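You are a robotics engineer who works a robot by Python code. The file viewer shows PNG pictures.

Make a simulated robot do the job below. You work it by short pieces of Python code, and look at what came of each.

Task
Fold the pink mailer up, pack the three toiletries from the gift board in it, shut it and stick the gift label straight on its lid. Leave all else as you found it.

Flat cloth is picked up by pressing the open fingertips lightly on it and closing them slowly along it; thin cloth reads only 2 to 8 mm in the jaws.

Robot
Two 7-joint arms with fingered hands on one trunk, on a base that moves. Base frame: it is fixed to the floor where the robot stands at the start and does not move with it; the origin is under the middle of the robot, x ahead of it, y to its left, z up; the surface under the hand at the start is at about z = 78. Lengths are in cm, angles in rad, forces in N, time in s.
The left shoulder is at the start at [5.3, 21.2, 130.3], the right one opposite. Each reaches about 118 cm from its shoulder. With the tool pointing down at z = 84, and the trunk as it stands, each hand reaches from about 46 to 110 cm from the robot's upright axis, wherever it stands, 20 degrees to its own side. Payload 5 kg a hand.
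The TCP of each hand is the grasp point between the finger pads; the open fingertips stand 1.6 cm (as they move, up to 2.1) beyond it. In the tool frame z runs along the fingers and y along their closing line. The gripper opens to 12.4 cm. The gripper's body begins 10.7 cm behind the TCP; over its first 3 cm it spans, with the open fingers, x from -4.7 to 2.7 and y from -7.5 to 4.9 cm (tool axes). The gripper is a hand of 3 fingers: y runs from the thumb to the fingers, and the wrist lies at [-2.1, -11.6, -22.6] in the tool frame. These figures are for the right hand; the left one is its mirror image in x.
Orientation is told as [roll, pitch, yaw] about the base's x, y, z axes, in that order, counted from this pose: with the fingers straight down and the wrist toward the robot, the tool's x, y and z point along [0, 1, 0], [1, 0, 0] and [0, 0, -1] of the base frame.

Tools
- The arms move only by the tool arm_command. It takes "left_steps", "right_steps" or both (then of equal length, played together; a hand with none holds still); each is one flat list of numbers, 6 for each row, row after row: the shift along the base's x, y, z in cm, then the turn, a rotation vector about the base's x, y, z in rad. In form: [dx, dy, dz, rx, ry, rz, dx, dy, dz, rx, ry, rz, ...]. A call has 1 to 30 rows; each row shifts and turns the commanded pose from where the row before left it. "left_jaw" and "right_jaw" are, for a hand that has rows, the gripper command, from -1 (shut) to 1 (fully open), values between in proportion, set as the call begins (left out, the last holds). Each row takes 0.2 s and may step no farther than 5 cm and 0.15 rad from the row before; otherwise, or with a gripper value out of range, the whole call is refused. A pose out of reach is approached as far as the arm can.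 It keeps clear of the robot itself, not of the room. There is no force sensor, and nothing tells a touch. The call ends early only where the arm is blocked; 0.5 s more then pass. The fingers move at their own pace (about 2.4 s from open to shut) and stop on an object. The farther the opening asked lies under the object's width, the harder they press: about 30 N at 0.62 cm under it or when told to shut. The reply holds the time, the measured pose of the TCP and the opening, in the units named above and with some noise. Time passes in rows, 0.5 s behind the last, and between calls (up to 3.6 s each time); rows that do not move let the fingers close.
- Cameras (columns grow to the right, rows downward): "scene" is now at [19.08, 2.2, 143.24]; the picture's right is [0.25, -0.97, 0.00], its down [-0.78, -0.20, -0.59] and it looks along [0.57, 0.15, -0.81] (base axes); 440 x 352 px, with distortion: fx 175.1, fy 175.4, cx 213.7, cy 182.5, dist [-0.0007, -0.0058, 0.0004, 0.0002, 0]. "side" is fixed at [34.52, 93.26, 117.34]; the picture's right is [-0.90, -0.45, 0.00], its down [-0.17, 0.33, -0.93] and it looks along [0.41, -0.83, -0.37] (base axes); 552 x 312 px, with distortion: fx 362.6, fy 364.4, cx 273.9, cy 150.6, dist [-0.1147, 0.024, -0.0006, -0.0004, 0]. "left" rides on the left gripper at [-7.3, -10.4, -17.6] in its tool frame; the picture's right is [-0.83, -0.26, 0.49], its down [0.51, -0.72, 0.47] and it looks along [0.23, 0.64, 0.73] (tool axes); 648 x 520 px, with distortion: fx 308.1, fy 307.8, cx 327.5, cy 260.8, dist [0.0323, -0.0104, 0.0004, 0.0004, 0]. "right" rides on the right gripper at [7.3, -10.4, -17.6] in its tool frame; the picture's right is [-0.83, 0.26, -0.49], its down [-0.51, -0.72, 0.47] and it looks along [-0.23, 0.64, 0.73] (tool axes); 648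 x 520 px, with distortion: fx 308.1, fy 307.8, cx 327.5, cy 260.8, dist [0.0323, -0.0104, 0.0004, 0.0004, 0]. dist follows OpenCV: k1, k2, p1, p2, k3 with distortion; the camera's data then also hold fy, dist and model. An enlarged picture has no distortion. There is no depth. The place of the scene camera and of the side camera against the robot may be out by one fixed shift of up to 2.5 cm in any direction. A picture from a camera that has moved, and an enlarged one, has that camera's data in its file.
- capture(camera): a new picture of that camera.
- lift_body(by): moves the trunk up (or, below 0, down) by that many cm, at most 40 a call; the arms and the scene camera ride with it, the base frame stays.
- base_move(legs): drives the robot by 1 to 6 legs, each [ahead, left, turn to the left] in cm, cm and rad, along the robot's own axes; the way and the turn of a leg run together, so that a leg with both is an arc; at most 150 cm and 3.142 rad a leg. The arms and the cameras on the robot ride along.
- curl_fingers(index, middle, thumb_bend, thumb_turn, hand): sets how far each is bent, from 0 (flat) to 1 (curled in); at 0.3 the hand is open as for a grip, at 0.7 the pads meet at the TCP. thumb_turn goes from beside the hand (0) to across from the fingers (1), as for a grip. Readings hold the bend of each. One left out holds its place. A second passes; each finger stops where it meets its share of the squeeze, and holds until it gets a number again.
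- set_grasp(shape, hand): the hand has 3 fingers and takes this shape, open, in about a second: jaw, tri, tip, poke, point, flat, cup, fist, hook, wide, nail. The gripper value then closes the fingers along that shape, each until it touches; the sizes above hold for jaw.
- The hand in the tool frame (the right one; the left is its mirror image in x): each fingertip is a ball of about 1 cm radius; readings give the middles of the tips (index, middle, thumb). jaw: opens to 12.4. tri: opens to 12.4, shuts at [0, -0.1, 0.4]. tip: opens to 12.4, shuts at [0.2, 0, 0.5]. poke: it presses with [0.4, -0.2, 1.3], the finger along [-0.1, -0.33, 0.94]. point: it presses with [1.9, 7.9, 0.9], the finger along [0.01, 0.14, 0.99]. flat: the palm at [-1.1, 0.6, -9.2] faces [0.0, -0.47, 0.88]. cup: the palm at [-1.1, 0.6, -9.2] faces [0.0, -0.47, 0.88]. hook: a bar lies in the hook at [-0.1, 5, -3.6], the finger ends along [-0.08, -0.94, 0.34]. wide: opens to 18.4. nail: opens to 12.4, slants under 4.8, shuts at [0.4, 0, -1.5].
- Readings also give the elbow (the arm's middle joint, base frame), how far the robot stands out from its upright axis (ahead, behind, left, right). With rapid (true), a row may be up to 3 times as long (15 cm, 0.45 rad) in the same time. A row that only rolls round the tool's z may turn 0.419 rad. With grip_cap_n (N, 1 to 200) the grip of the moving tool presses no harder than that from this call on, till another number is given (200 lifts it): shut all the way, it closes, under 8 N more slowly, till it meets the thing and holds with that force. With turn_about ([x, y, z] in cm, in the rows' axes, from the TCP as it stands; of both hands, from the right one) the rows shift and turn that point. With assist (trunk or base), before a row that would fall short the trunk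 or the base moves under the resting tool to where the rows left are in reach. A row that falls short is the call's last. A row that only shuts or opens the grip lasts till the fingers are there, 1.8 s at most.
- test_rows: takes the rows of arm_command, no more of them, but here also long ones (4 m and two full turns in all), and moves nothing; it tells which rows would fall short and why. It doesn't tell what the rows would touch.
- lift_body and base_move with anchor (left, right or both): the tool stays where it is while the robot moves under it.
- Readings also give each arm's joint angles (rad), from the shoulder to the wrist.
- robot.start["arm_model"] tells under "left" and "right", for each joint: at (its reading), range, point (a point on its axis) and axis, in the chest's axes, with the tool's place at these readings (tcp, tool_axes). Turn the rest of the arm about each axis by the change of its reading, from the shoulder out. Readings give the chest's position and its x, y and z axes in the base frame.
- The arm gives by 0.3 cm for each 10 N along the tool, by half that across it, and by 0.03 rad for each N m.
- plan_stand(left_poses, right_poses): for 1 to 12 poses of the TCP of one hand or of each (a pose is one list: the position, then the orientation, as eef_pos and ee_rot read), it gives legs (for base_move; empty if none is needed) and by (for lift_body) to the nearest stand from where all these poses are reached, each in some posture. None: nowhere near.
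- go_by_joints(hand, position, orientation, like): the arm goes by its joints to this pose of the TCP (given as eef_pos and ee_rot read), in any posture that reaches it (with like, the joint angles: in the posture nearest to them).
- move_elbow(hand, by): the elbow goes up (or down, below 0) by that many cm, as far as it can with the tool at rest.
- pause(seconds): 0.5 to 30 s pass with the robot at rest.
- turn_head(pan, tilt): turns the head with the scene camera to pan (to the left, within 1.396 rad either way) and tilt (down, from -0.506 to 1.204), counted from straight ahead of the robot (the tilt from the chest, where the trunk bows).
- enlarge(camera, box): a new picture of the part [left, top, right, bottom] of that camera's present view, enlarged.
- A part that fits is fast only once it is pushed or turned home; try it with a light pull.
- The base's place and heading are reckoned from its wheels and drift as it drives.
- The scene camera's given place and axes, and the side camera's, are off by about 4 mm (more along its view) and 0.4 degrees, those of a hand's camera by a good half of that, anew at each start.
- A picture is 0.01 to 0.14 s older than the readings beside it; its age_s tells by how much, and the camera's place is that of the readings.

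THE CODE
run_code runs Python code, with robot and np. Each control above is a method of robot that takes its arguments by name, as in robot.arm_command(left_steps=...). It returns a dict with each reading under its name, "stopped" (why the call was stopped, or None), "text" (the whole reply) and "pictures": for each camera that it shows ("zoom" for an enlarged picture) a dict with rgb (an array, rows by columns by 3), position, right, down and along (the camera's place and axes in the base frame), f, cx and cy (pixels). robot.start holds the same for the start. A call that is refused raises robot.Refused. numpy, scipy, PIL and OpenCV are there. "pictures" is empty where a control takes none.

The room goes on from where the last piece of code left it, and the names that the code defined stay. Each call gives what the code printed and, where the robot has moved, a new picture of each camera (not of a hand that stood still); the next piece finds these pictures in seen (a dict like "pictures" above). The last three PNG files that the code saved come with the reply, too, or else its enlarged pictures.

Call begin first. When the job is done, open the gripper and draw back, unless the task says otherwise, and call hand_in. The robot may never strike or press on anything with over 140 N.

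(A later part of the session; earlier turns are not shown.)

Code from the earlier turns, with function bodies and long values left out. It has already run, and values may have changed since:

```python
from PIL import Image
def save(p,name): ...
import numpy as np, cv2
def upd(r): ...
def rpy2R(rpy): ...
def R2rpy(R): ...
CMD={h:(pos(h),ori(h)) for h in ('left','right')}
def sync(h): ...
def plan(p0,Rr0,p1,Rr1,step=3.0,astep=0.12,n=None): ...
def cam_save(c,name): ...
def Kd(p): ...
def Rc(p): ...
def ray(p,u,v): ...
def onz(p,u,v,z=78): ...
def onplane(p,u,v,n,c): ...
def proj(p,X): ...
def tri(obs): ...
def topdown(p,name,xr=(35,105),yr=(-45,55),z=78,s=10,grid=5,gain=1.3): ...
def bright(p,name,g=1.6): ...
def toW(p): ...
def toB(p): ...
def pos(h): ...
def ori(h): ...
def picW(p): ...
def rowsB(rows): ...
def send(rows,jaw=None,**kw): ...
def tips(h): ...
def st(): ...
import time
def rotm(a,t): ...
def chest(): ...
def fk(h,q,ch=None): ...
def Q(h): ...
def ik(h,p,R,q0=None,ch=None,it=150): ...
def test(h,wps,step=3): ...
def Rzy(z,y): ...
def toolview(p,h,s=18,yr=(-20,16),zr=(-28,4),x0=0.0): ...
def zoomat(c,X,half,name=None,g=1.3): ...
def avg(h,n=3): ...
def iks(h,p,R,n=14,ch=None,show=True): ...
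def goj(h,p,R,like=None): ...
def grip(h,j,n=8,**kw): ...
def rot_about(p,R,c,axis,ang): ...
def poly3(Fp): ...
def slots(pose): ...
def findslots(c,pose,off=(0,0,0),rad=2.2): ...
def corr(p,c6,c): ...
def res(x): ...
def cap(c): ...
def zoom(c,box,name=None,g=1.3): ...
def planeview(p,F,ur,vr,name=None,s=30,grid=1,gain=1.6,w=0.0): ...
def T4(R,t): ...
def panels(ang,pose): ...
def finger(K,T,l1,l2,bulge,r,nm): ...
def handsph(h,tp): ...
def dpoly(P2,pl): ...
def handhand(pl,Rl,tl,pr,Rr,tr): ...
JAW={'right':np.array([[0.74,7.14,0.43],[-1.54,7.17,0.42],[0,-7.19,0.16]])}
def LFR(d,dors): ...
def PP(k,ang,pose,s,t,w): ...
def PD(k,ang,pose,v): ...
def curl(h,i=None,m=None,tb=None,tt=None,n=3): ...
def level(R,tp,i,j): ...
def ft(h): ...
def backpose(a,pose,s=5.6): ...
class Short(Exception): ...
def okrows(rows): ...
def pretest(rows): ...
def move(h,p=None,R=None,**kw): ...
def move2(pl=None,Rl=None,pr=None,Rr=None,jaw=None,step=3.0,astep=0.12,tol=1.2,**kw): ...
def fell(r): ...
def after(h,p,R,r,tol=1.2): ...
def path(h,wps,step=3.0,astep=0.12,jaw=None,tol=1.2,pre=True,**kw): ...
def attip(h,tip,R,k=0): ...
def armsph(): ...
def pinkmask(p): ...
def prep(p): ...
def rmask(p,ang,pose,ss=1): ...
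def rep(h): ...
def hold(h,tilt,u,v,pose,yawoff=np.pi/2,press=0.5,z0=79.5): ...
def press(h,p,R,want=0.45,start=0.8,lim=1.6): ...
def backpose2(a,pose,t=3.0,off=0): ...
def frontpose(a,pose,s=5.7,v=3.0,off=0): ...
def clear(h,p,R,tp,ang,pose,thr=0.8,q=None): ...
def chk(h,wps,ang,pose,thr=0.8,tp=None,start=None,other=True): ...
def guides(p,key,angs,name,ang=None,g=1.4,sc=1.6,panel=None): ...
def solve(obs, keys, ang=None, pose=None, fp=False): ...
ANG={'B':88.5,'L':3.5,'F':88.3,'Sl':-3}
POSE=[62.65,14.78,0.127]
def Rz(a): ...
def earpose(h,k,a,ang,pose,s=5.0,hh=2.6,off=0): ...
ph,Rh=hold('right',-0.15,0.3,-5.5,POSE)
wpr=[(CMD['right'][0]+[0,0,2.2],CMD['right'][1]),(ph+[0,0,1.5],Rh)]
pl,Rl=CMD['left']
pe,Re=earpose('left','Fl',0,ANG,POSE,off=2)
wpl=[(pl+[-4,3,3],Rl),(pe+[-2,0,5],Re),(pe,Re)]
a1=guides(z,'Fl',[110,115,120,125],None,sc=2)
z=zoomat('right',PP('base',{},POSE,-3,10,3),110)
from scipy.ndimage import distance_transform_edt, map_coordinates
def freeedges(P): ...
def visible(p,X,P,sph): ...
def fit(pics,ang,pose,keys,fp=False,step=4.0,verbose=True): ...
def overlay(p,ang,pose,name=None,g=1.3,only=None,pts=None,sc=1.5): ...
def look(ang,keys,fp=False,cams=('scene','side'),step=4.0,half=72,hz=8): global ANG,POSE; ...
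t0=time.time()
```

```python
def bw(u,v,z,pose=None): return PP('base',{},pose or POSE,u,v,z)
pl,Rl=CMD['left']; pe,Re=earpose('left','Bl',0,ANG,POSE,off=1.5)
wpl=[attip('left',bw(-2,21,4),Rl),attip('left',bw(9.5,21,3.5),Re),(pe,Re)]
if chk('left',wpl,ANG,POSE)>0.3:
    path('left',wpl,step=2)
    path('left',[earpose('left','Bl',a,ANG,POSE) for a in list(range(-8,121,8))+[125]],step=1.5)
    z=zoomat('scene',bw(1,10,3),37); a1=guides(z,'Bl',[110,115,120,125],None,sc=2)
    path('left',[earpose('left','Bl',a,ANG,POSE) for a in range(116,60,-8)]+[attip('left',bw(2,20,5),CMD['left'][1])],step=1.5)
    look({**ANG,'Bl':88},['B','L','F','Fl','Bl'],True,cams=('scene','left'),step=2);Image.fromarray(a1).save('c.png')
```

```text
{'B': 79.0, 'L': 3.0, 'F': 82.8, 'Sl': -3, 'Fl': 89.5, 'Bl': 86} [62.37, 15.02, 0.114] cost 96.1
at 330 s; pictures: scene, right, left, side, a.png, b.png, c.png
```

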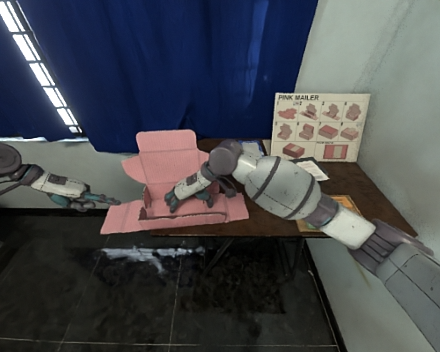

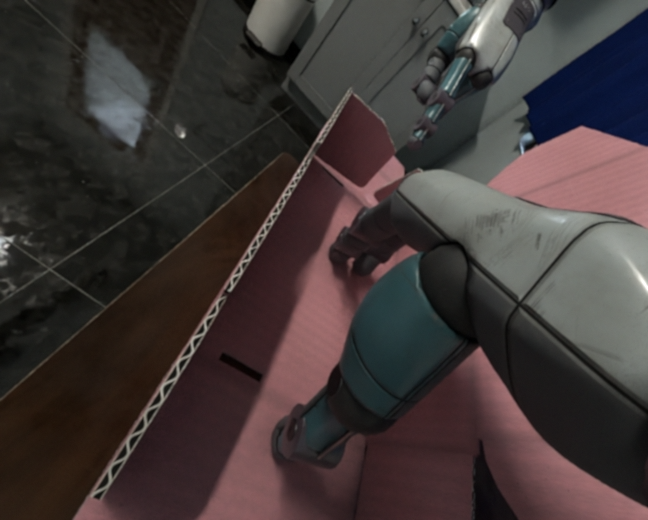

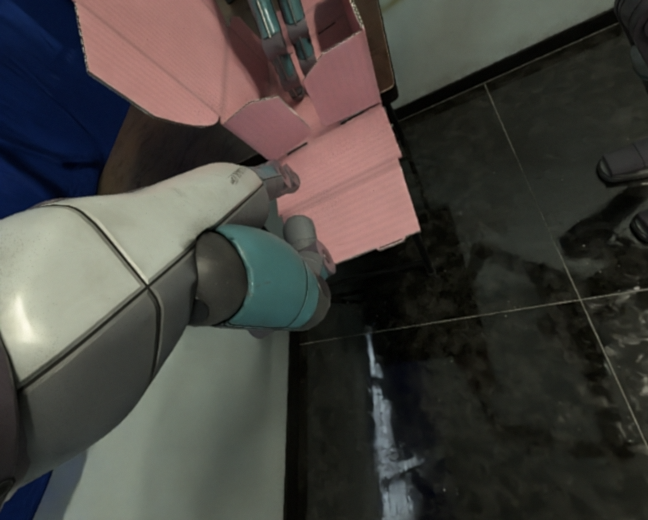

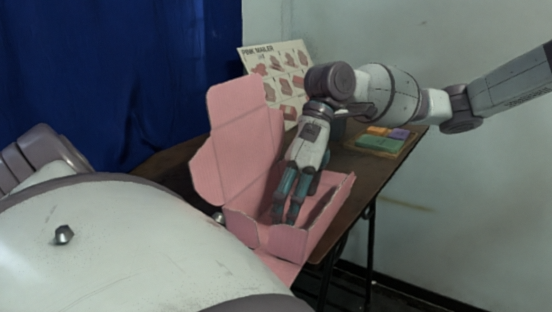

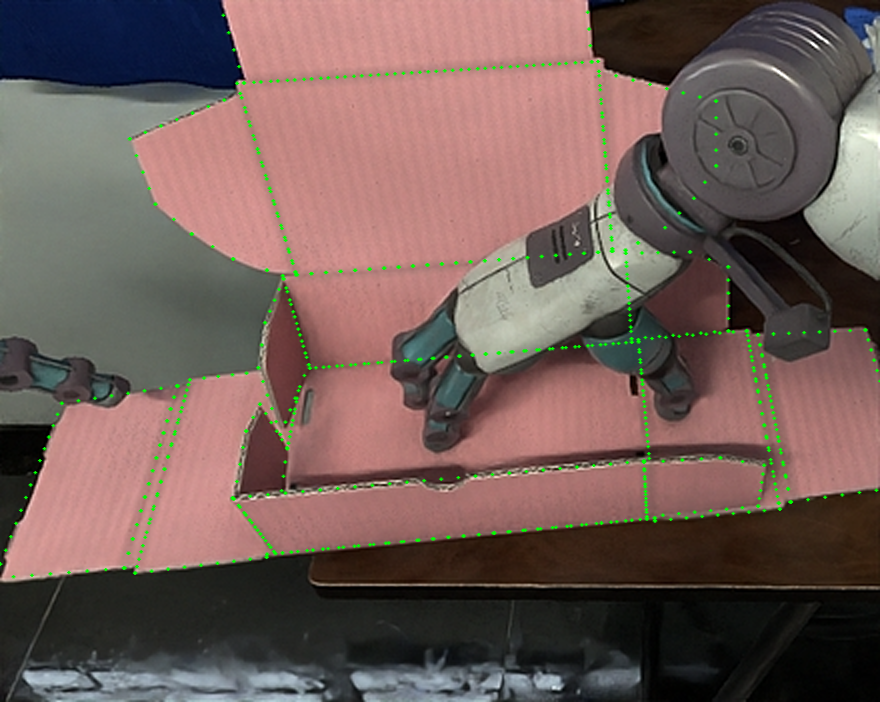

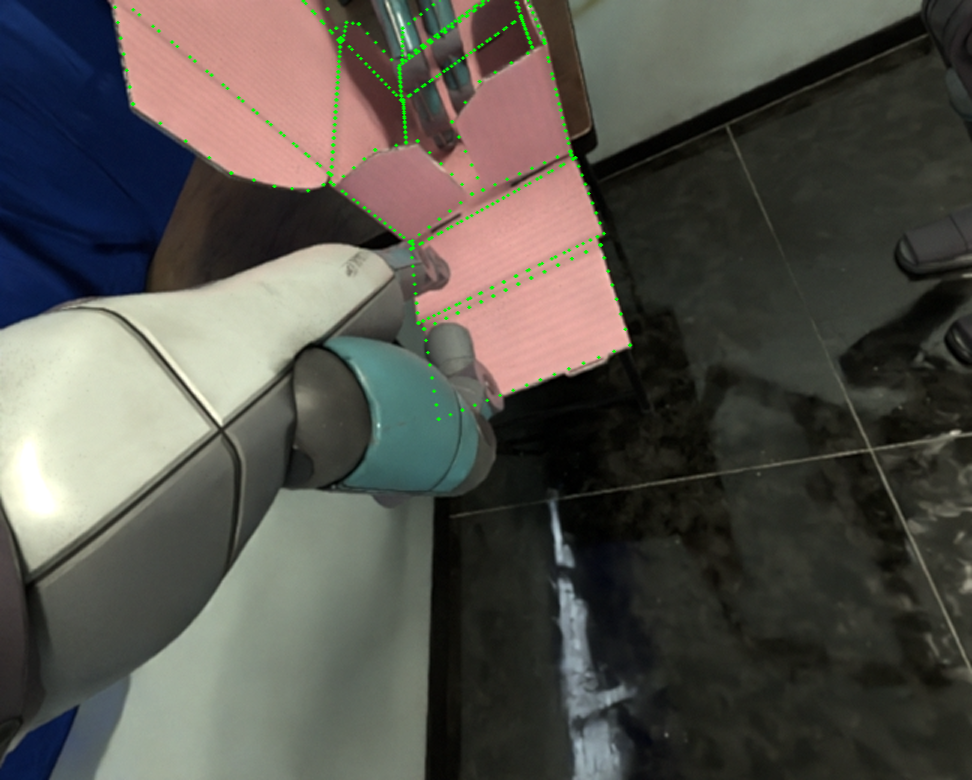

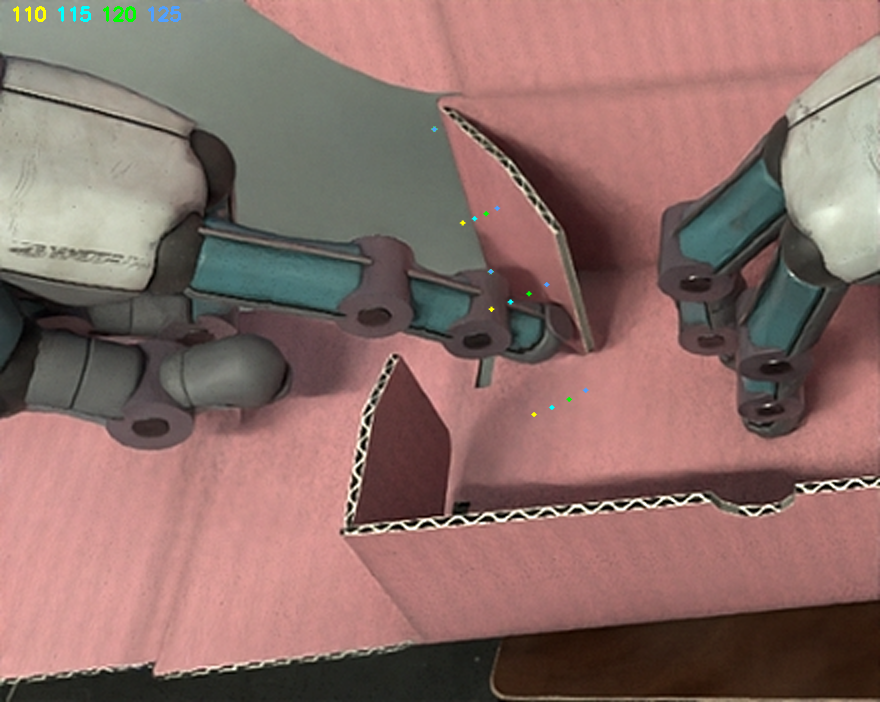

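```python
def backpose3(a,pose,t=5.5,s=6.0,off=0):
    an={'B':a}; tip=PP('B',an,pose,s,t,-1.1-off)
    d=Rz(pose[2])@np.array([-0.3,-0.85,-0.42]); return attip('left',tip,LFR(d,[0,0,1]))
pl,Rl=CMD['left']; pe,Re=backpose3(78,POSE,off=1.2)
wpl=[attip('left',bw(10.5,21,5),Re),(pe,Re)]
print(clear('left',*backpose3(93,POSE),ft('left'),{**ANG,'B':93},POSE))
if chk('left',wpl,ANG,POSE)>0.3:
    path('left',wpl,step=2)
    path('left',[backpose3(a,POSE) for a in (80,85,90,94)],step=0.6)
    look({**ANG,'B':92},['B','L'],False,cams=('scene',),step=2)
    path('left',[backpose3(a,POSE) for a in (90,85,80,75,70)],step=0.6)
    look({**ANG,'B':86},['B','L'],False,cams=('scene',),step=2)
```

```text
idx_tip/B -0.0; idx_dist/B 0.3; idx_dist/L 0.5; idx_tip/L 0.6;
{'B': 96, 'L': -4.0, 'F': 82.8, 'Sl': -3, 'Fl': 89.5, 'Bl': 86} [62.37, 15.02, 0.114] cost 50.4
{'B': 95.0, 'L': -3.0, 'F': 82.8, 'Sl': -3, 'Fl': 89.5, 'Bl': 86} [62.37, 15.02, 0.114] cost 60.8
at 341 s; pictures: scene, left, side, a.png
```

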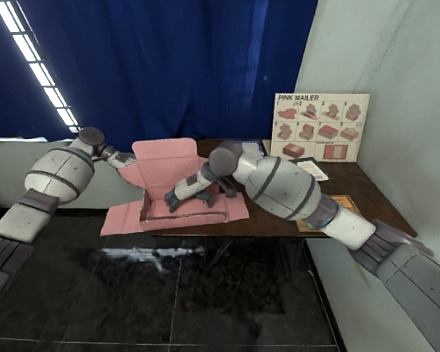

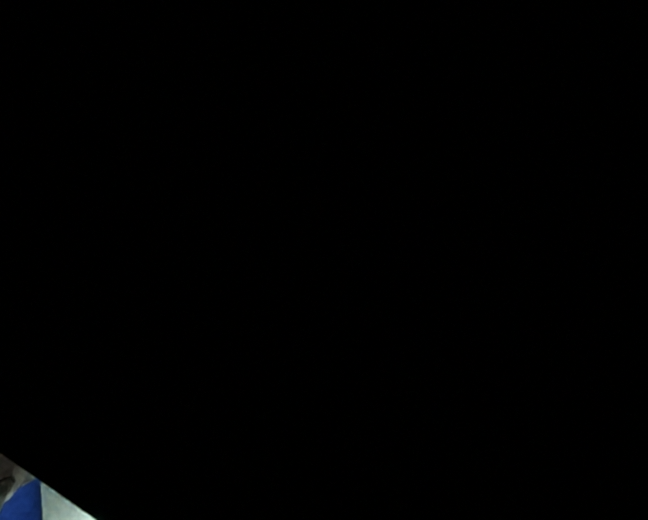

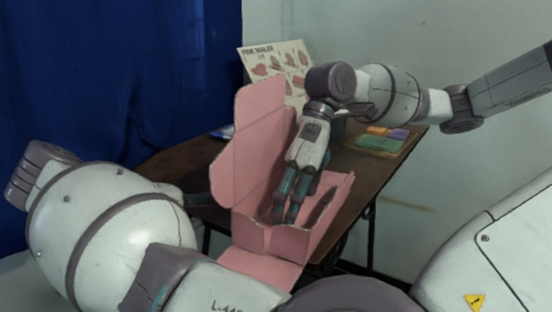

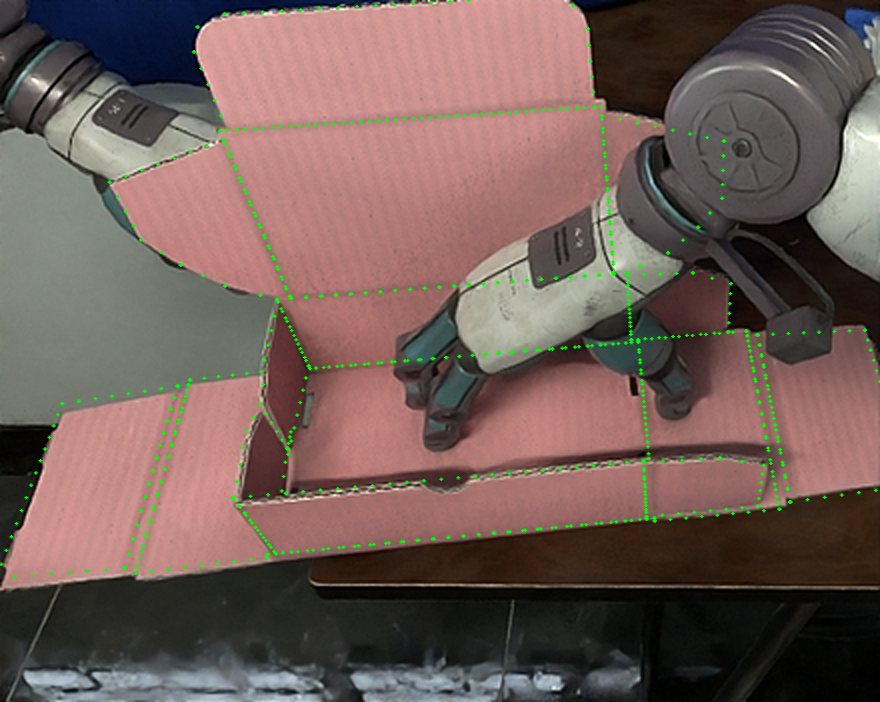

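```python
ANG.update(B=93.5,L=-1,Sl=-5)
Rb=LFR(Rz(POSE[2])@np.array([0.45,-0.8,-0.4]),[0,0,1]); pl,Rl=CMD['left']
Rf=LFR(Rz(POSE[2])@np.array([0.55,-0.75,-0.35]),[0,0,1])
def inner(a): return attip('left',PP('B',{'B':a},POSE,9.8,7.3,1.1),Rb)
wpl=[attip('left',bw(11,21,7),Rl),attip('left',bw(9,23,9.5),LFR(Rz(POSE[2])@np.array([0,-0.9,-0.4]),[0,0,1])),attip('left',bw(1,21,10),Rb),inner(103)]
if chk('left',wpl,ANG,POSE)>0.3:
    path('left',wpl,step=2)
    path('left',[inner(94),inner(90),inner(87)],step=0.4); move('left',*inner(103),step=1)
    wpl=[attip('left',bw(-2,12,12),Rb),attip('left',bw(-11,9,11),Rf),attip('left',PP('F',{'F':70},POSE,5.7,-5,-1.1),Rf)]
    ANG.update(B=87,L=-1)
    if chk('left',wpl,ANG,POSE)>0.3:
        path('left',wpl,step=2)
        path('left',[attip('left',PP('F',{'F':a},POSE,5.7,-5,-1.1),Rf) for a in(80,85,90,94,85,65)],step=0.5)
        ANG.update(F=88)
    look(ANG,['B','L','F','Fl','Bl','Sl'],True,cams=('scene','side'),step=2)
```

```text
{'B': 85.5, 'L': 3.2, 'F': 91.5, 'Sl': -3.5, 'Fl': 89.0, 'Bl': 87.5} [62.21, 14.98, 0.114] cost 93.7
at 361 s; pictures: scene, left, side, a.png, b.png
```

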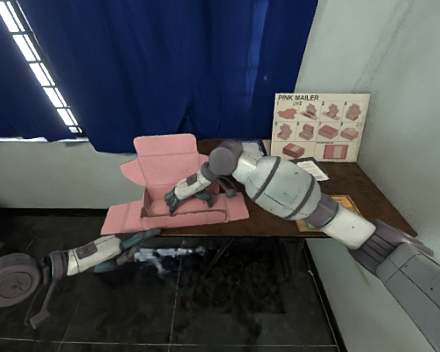

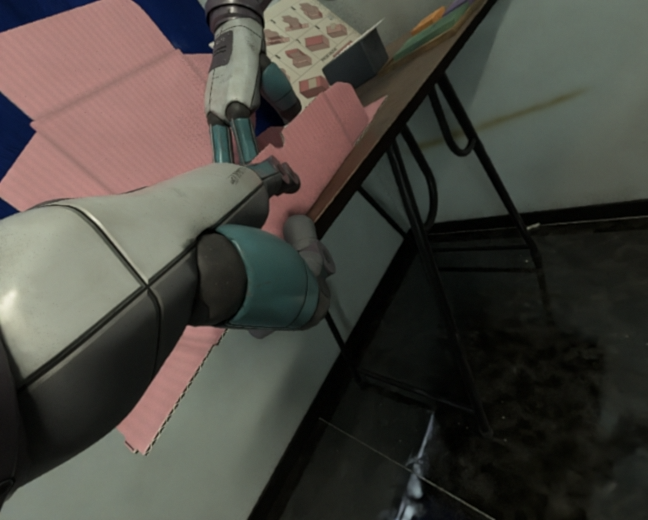

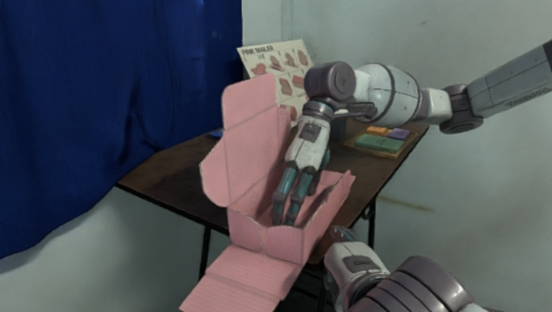

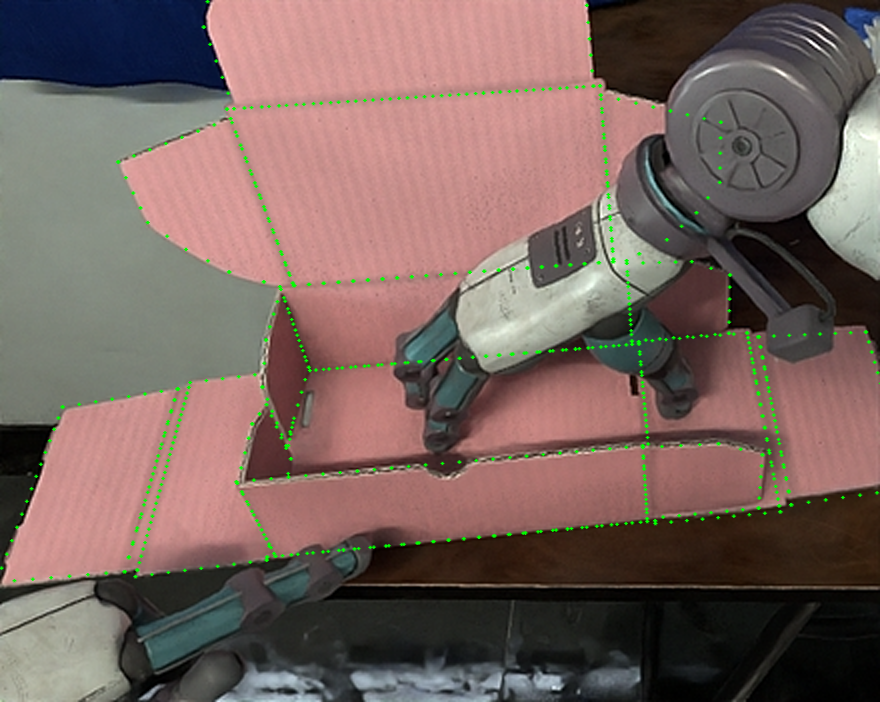

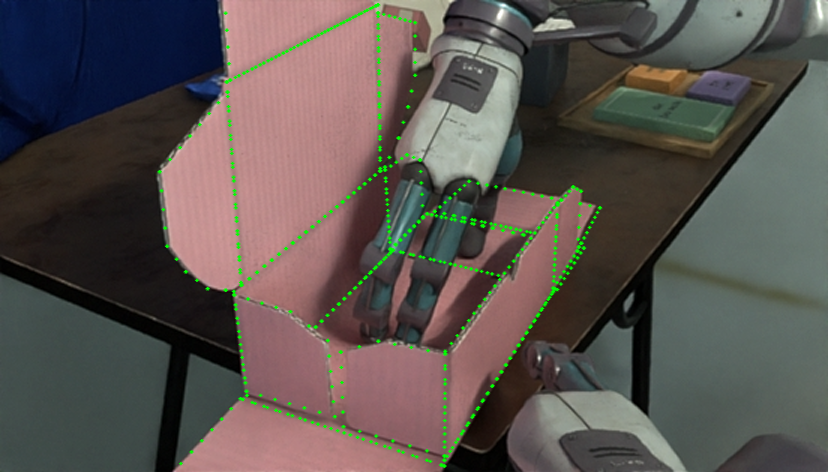

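```python
POSE=[62.3,15.0,0.114]; ANG.update(B=86.5,L=2,F=90.5)
def sidepose(h,n,S_,P_,I_,pose,r=5.0,u=-0.7,el=None,off=0):
    side=1 if n=='l' else -1; an={'S'+n:S_,'P'+n:P_,'I'+n:I_}
    tip=PP('I'+n,an,pose,r,-side*u,-1.1-off); tot=S_+P_+I_
    e=np.radians(np.interp(tot,[0,60,100,150,200,225],[14,5,-15,-35,-55,-65]) if el is None else el)
    d=Rz(pose[2])@np.array([0.12,-side*np.cos(e),np.sin(e)]); return attip(h,tip,LFR(d,[0,0,1])),an
seq=[(-10,0,0),(0,0,0),(10,3,3)]+[(s,6,6) for s in range(20,91,10)]+[(90,f/2,f/2) for f in range(20,121,10)]
ph,Rh=hold('right',-0.15,0.3,-9.3,POSE)
for sq in seq[::2]:
    (p,R),an=sidepose('left','l',*sq,POSE); q,e=ik('left',p,R); print(sq,round(e,1),clear('left',p,R,ft('left'),{**ANG,**an},POSE,q=q),'|',clear('right',ph,Rh,JAW['right'],{**ANG,**an},POSE,0.15),handhand(p,R,ft('left'),ph,Rh,JAW['right']))
pl,Rl=CMD['left']; (pe,Re),_=sidepose('left','l',-12,0,0,POSE)
wpl=[attip('left',bw(-13,12,9),Rl),attip('left',bw(-6,30,7),LFR([0.3,-1,-0.15],[0,0,1])),attip('left',bw(-1,30,-3),Re),(pe,Re)]
chk('left',wpl,ANG,POSE); test('left',wpl+[sidepose('left','l',*sq,POSE)[0] for sq in seq[::2]])
wpr=[(CMD['right'][0]+[0,0,2.2],CMD['right'][1]),(ph+[0,0,1.5],Rh)]; chk('right',wpr,ANG,POSE)
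```

```text
(-10, 0, 0) 0.0 idx_dist/Il -0.2; idx_tip/Il 0.0; |  ('idx_tip', 'idx_tip', np.float64(23.9))
(10, 3, 3) 0.0 idx_tip/Il -0.0; idx_dist/Il 0.3; |  ('idx_tip', 'idx_tip', np.float64(23.8))
(30, 6, 6) 0.0 idx_tip/Il -0.0; idx_dist/Il 0.6; |  ('idx_tip', 'mid_prox', np.float64(21.8))
(50, 6, 6) 0.0 idx_tip/Il -0.0; idx_dist/Il 0.7; |  ('idx_tip', 'mid_prox', np.float64(18.9))
(70, 6, 6) 0.0 idx_tip/Il 0.0; idx_dist/Il 0.8; |  ('idx_tip', 'mid_prox', np.float64(15.4))
(90, 6, 6) 0.0 idx_tip/Il 0.0; |  ('idx_tip', 'mid_prox', np.float64(11.4))
(90, 15.0, 15.0) 0.0 idx_tip/Il -0.0; |  ('idx_tip', 'mid_prox', np.float64(9.7))
(90, 25.0, 25.0) 0.0 idx_tip/Il 0.0; |  ('idx_tip', 'mid_prox', np.float64(7.9))
(90, 35.0, 35.0) 0.0 idx_tip/Il -0.0; idx_dist/Il 0.8; |  ('idx_tip', 'mid_prox', np.float64(6.2))
(90, 45.0, 45.0) 0.0 idx_tip/Il -0.0; idx_dist/Il 0.7; |  ('idx_tip', 'mid_prox', np.float64(5.2))
(90, 55.0, 55.0) 0.0 idx_tip/Il 0.0; idx_dist/Il 0.6; |  ('idx_tip', 'mid_prox', np.float64(5.1))
19 every row is in reach
left fingertips at the last pose, as now bent (base frame): [[57.5, 45.8, 84.7], [58.1, 57.5, 91.6], [55.9, 52.5, 88.0]]
 seg 0 [('thb_tip/Sr', 0.7), ('idx_tip/base', 0.7)]
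at 363 s; pictures: scene, side
```

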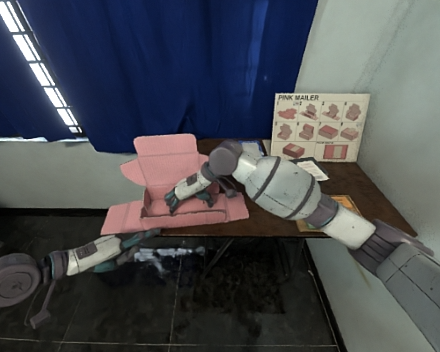

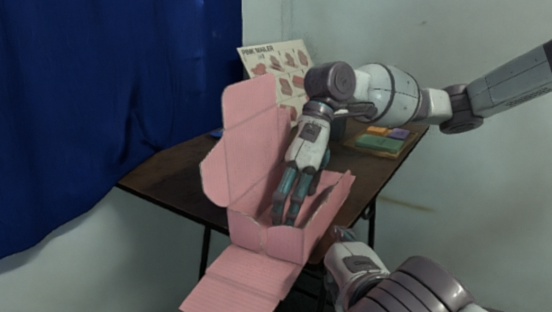

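```python
path('right',wpr,step=1.5); press('right',ph,Rh,want=0.4)
path('left',wpl,step=2.5)
look(ANG,['B','L','F'],True,cams=('scene',),step=2)
path('left',[sidepose('left','l',*sq,POSE)[0] for sq in seq[1:11]],step=1.5)
look({**ANG,'Sl':88,'Pl':7,'Il':7},['Sl','Pl','Il','B','F'],True,cams=('scene','side','right'),step=2);
```

```text
err right [0.06 0.35 0.27]
err right [0.03 0.36 0.52]
pressed dz -0.9 e 0.54 tipz [79.11 79.38 79.1 ]
{'B': 87.0, 'L': 0.5, 'F': 90.5, 'Sl': -3.5, 'Fl': 89.0, 'Bl': 87.5} [62.3, 14.88, 0.124] cost 41.7
{'B': 87.0, 'L': 0.5, 'F': 90.5, 'Sl': 92.5, 'Fl': 89.0, 'Bl': 87.5, 'Pl': -6.5, 'Il': 16.0} [62.26, 14.8, 0.124] cost 148.6
at 383 s; pictures: scene, right, left, side, a.png, b.png, c.png
```

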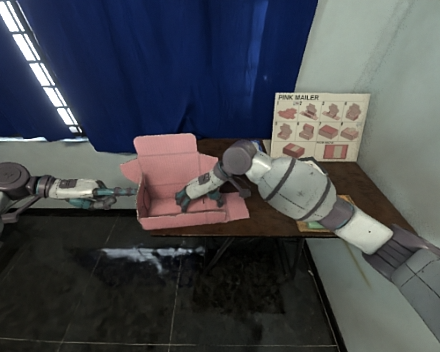

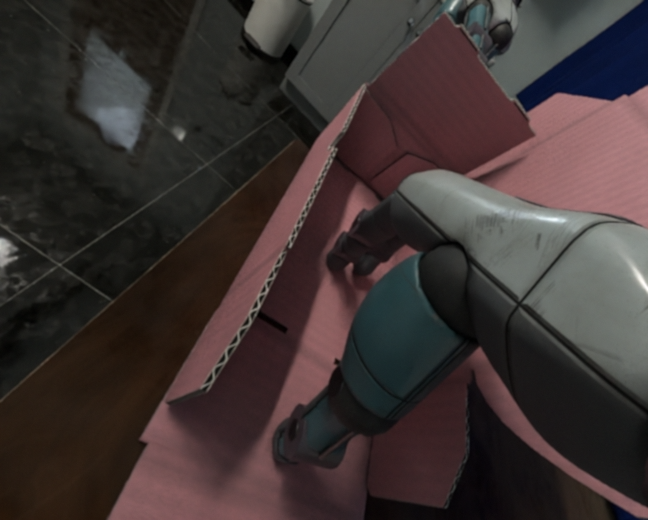

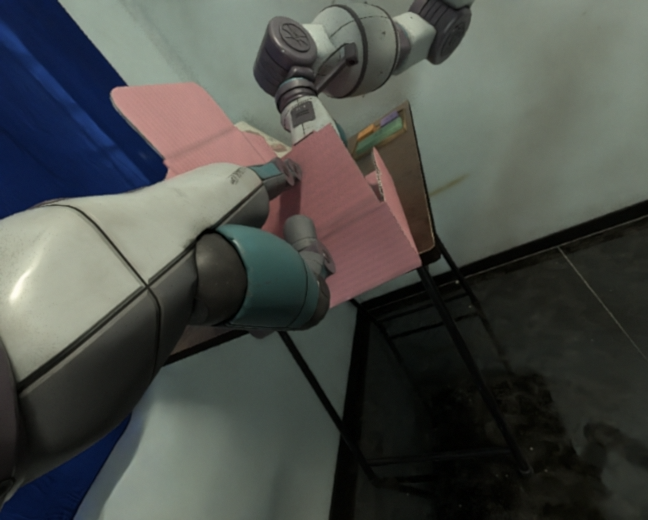

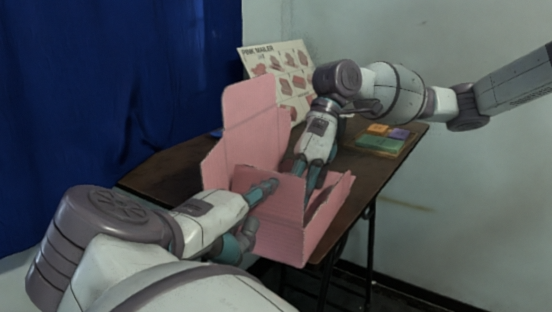

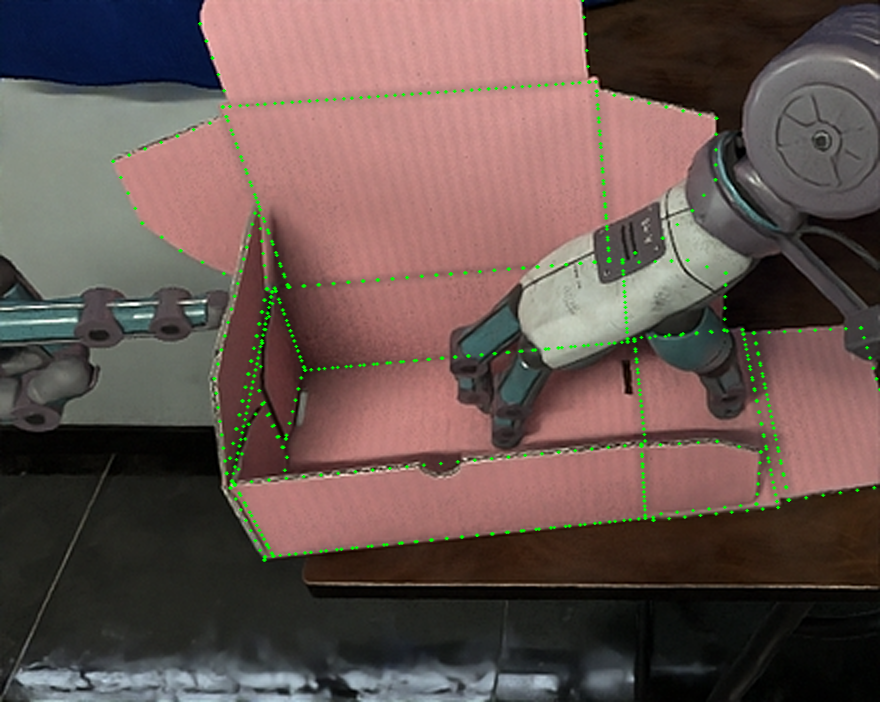

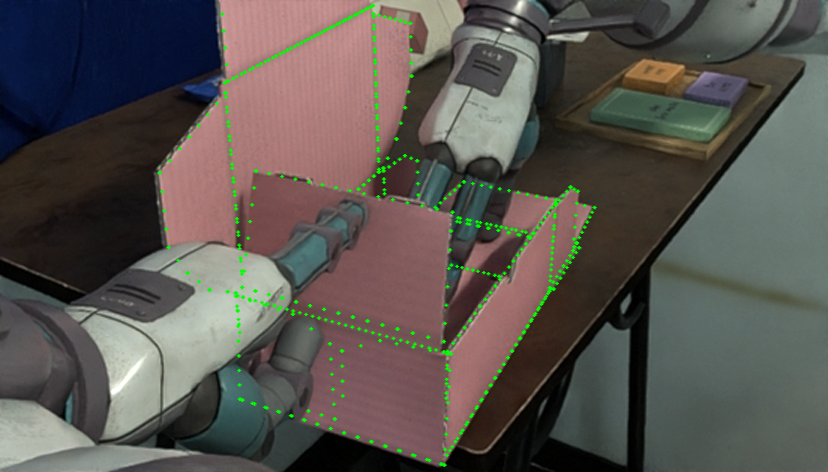

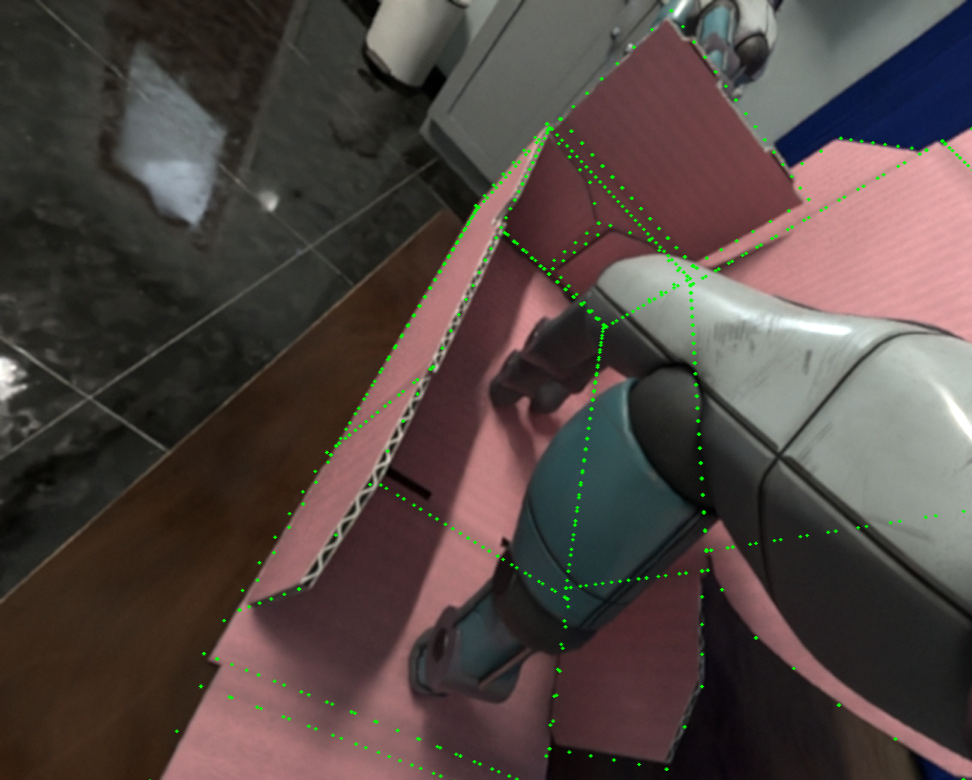

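```python
print(seq[11:])
path('left',[sidepose('left','l',*sq,POSE)[0] for sq in seq[11:17]],step=1.2)
z=zoomat('scene',bw(0,7,5),37); overlay(z,{**ANG,'Sl':90,'Pl':35,'Il':35},POSE,'c.png',sc=2)
path('left',[sidepose('left','l',*sq,POSE)[0] for sq in seq[17:]],step=1.2)
z=zoomat('scene',bw(0,7,5),37); overlay(z,{**ANG,'Sl':90,'Pl':60,'Il':60},POSE,'a.png',sc=2)
z=zoomat('right',bw(0,7,5),110); overlay(z,{**ANG,'Sl':90,'Pl':60,'Il':60},POSE,'b.png',sc=1.4); rep('left');rep('right')
```

```text
[(90, 10.0, 10.0), (90, 15.0, 15.0), (90, 20.0, 20.0), (90, 25.0, 25.0), (90, 30.0, 30.0), (90, 35.0, 35.0), (90, 40.0, 40.0), (90, 45.0, 45.0), (90, 50.0, 50.0), (90, 55.0, 55.0), (90, 60.0, 60.0)]
  e [-0.03 -0.24 -0.2 ] rot [-0.01, -0.003, 0.001] tipz [83.92 91.77 87.77] [[-1.82, 11.68, -2.79], [1.42, -0.9, -6.93], [-1.87, 4.31, -4.43]] chest 120.7
  e [0.1  0.22 0.81] rot [-0.001, 0.003, 0.007] tipz [79.14 79.72 79.34] [[0.8, 6.08, 0.67], [-1.6, 7.16, 0.46], [0.25, -6.93, 0.21]] chest 120.7
at 392 s; pictures: scene, left, side, c.png, a.png, b.png
```

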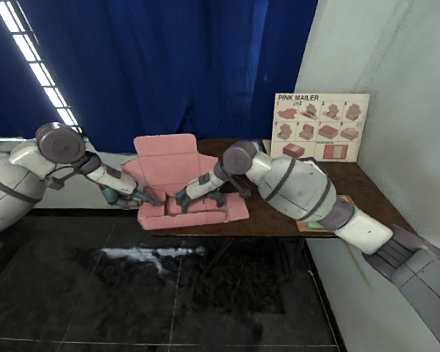

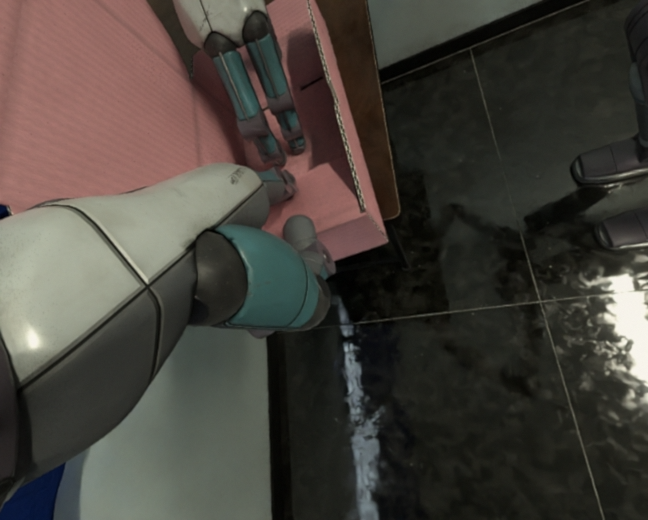

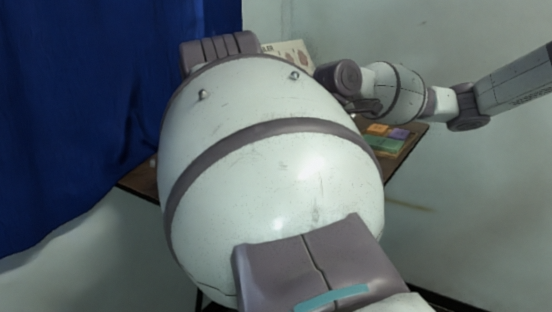

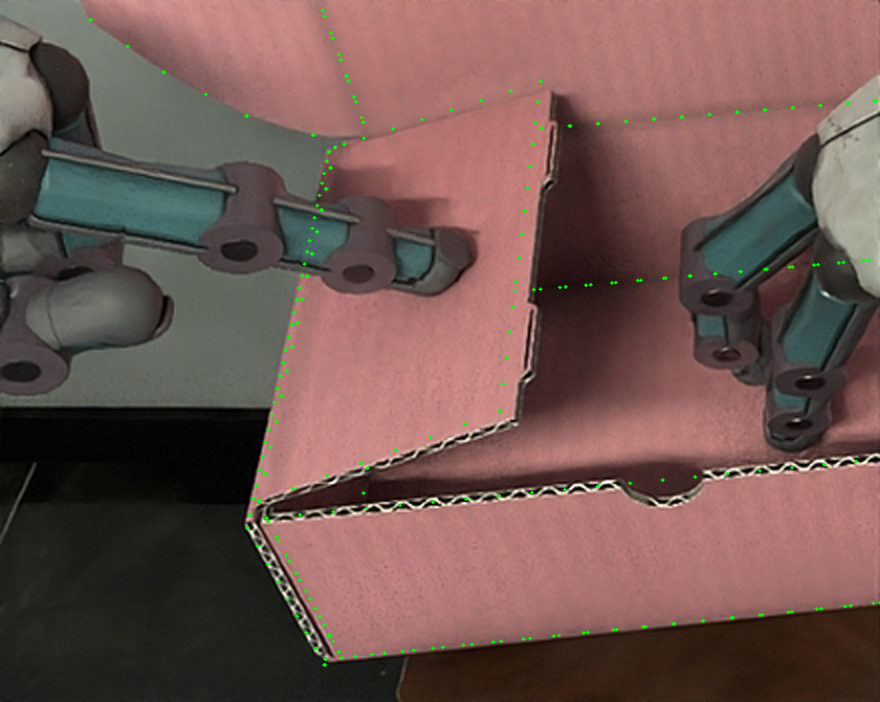

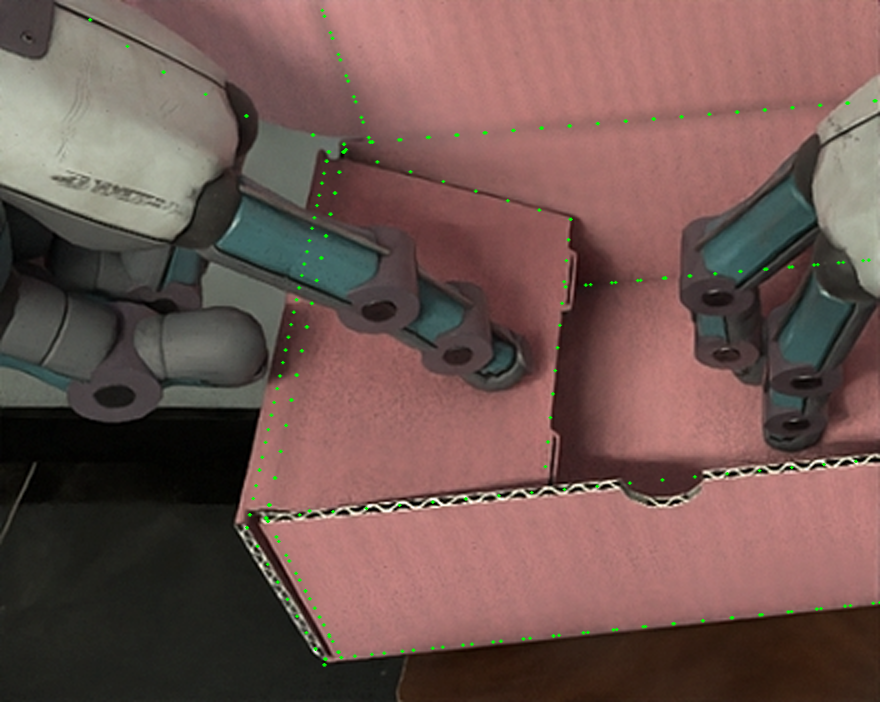

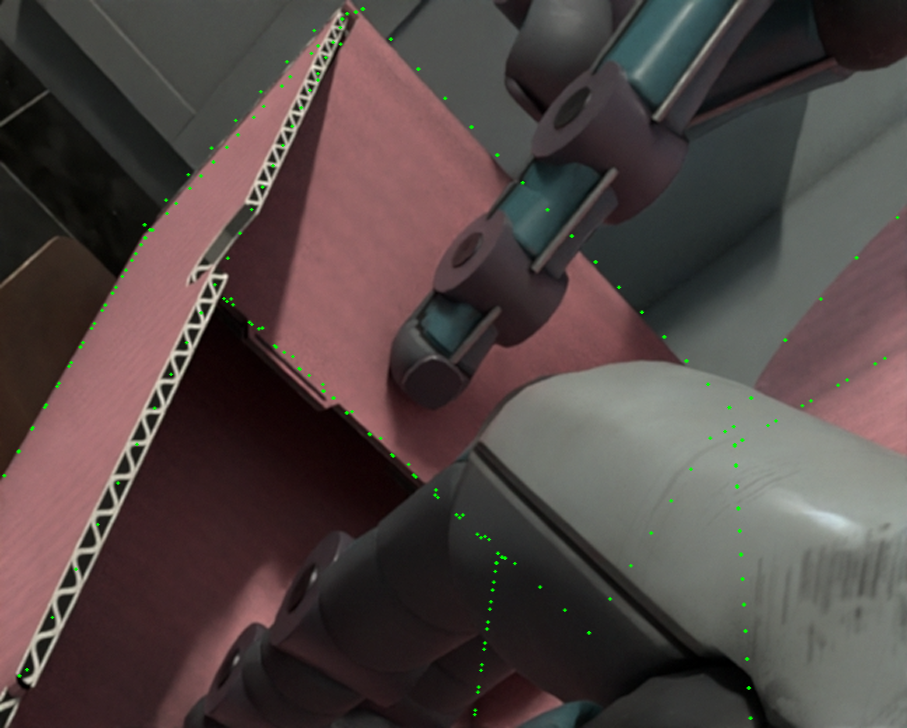

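```python
pl,Rl=CMD['left']
path('left',[(pl+[0,0.3,2.5],Rl),(pl+[0,1,8],Rl),(pl+[-2,8,12],Rl)],step=1.2)
upd(robot.set_grasp(shape='jaw',hand='left')); upd(robot.pause(seconds=2))
look({**ANG,'Sl':72,'Pl':45,'Il':45},['Sl','Pl','Il','B','F'],True,cams=('scene','right'),step=4); st()
```

```text
{'B': 87.0, 'L': 0.5, 'F': 90.5, 'Sl': 68.5, 'Fl': 89.0, 'Bl': 87.5, 'Pl': 29.0, 'Il': 52.5} [62.26, 14.8, 0.126] cost 100.6
left [56.2  39.92 96.75] [ 0.    0.32 -1.22] w 11.72 jaw bend [0.3, 0.3, 0.34, 0.97] elb [ 20.74  65.61 107.35] q [ 1.18  1.21 -0.42  2.04  1.6  -1.65 -0.56] 
   tips [[57.71, 33.4, 94.08], [59.91, 34.28, 94.01], [53.74, 46.45, 98.91]]
right [63.75  6.   79.76] [-0.15 -0.02  1.69] w 10.89 jaw bend [0.36, 0.3, 0.38, 0.97] elb [ 40.68 -42.42  91.61] q [ 1.34  0.52 -0.99  1.86  1.27 -1.23 -0.69] 
   tips [[62.33, 12.16, 79.17], [64.51, 13.31, 79.72], [64.38, -0.89, 79.34]]
t 400.6 base [-5.45, 32.6, -0.112] chest [  5.98   0.1  120.7 ]
at 401 s; pictures: scene, left, side, a.png, b.png
```

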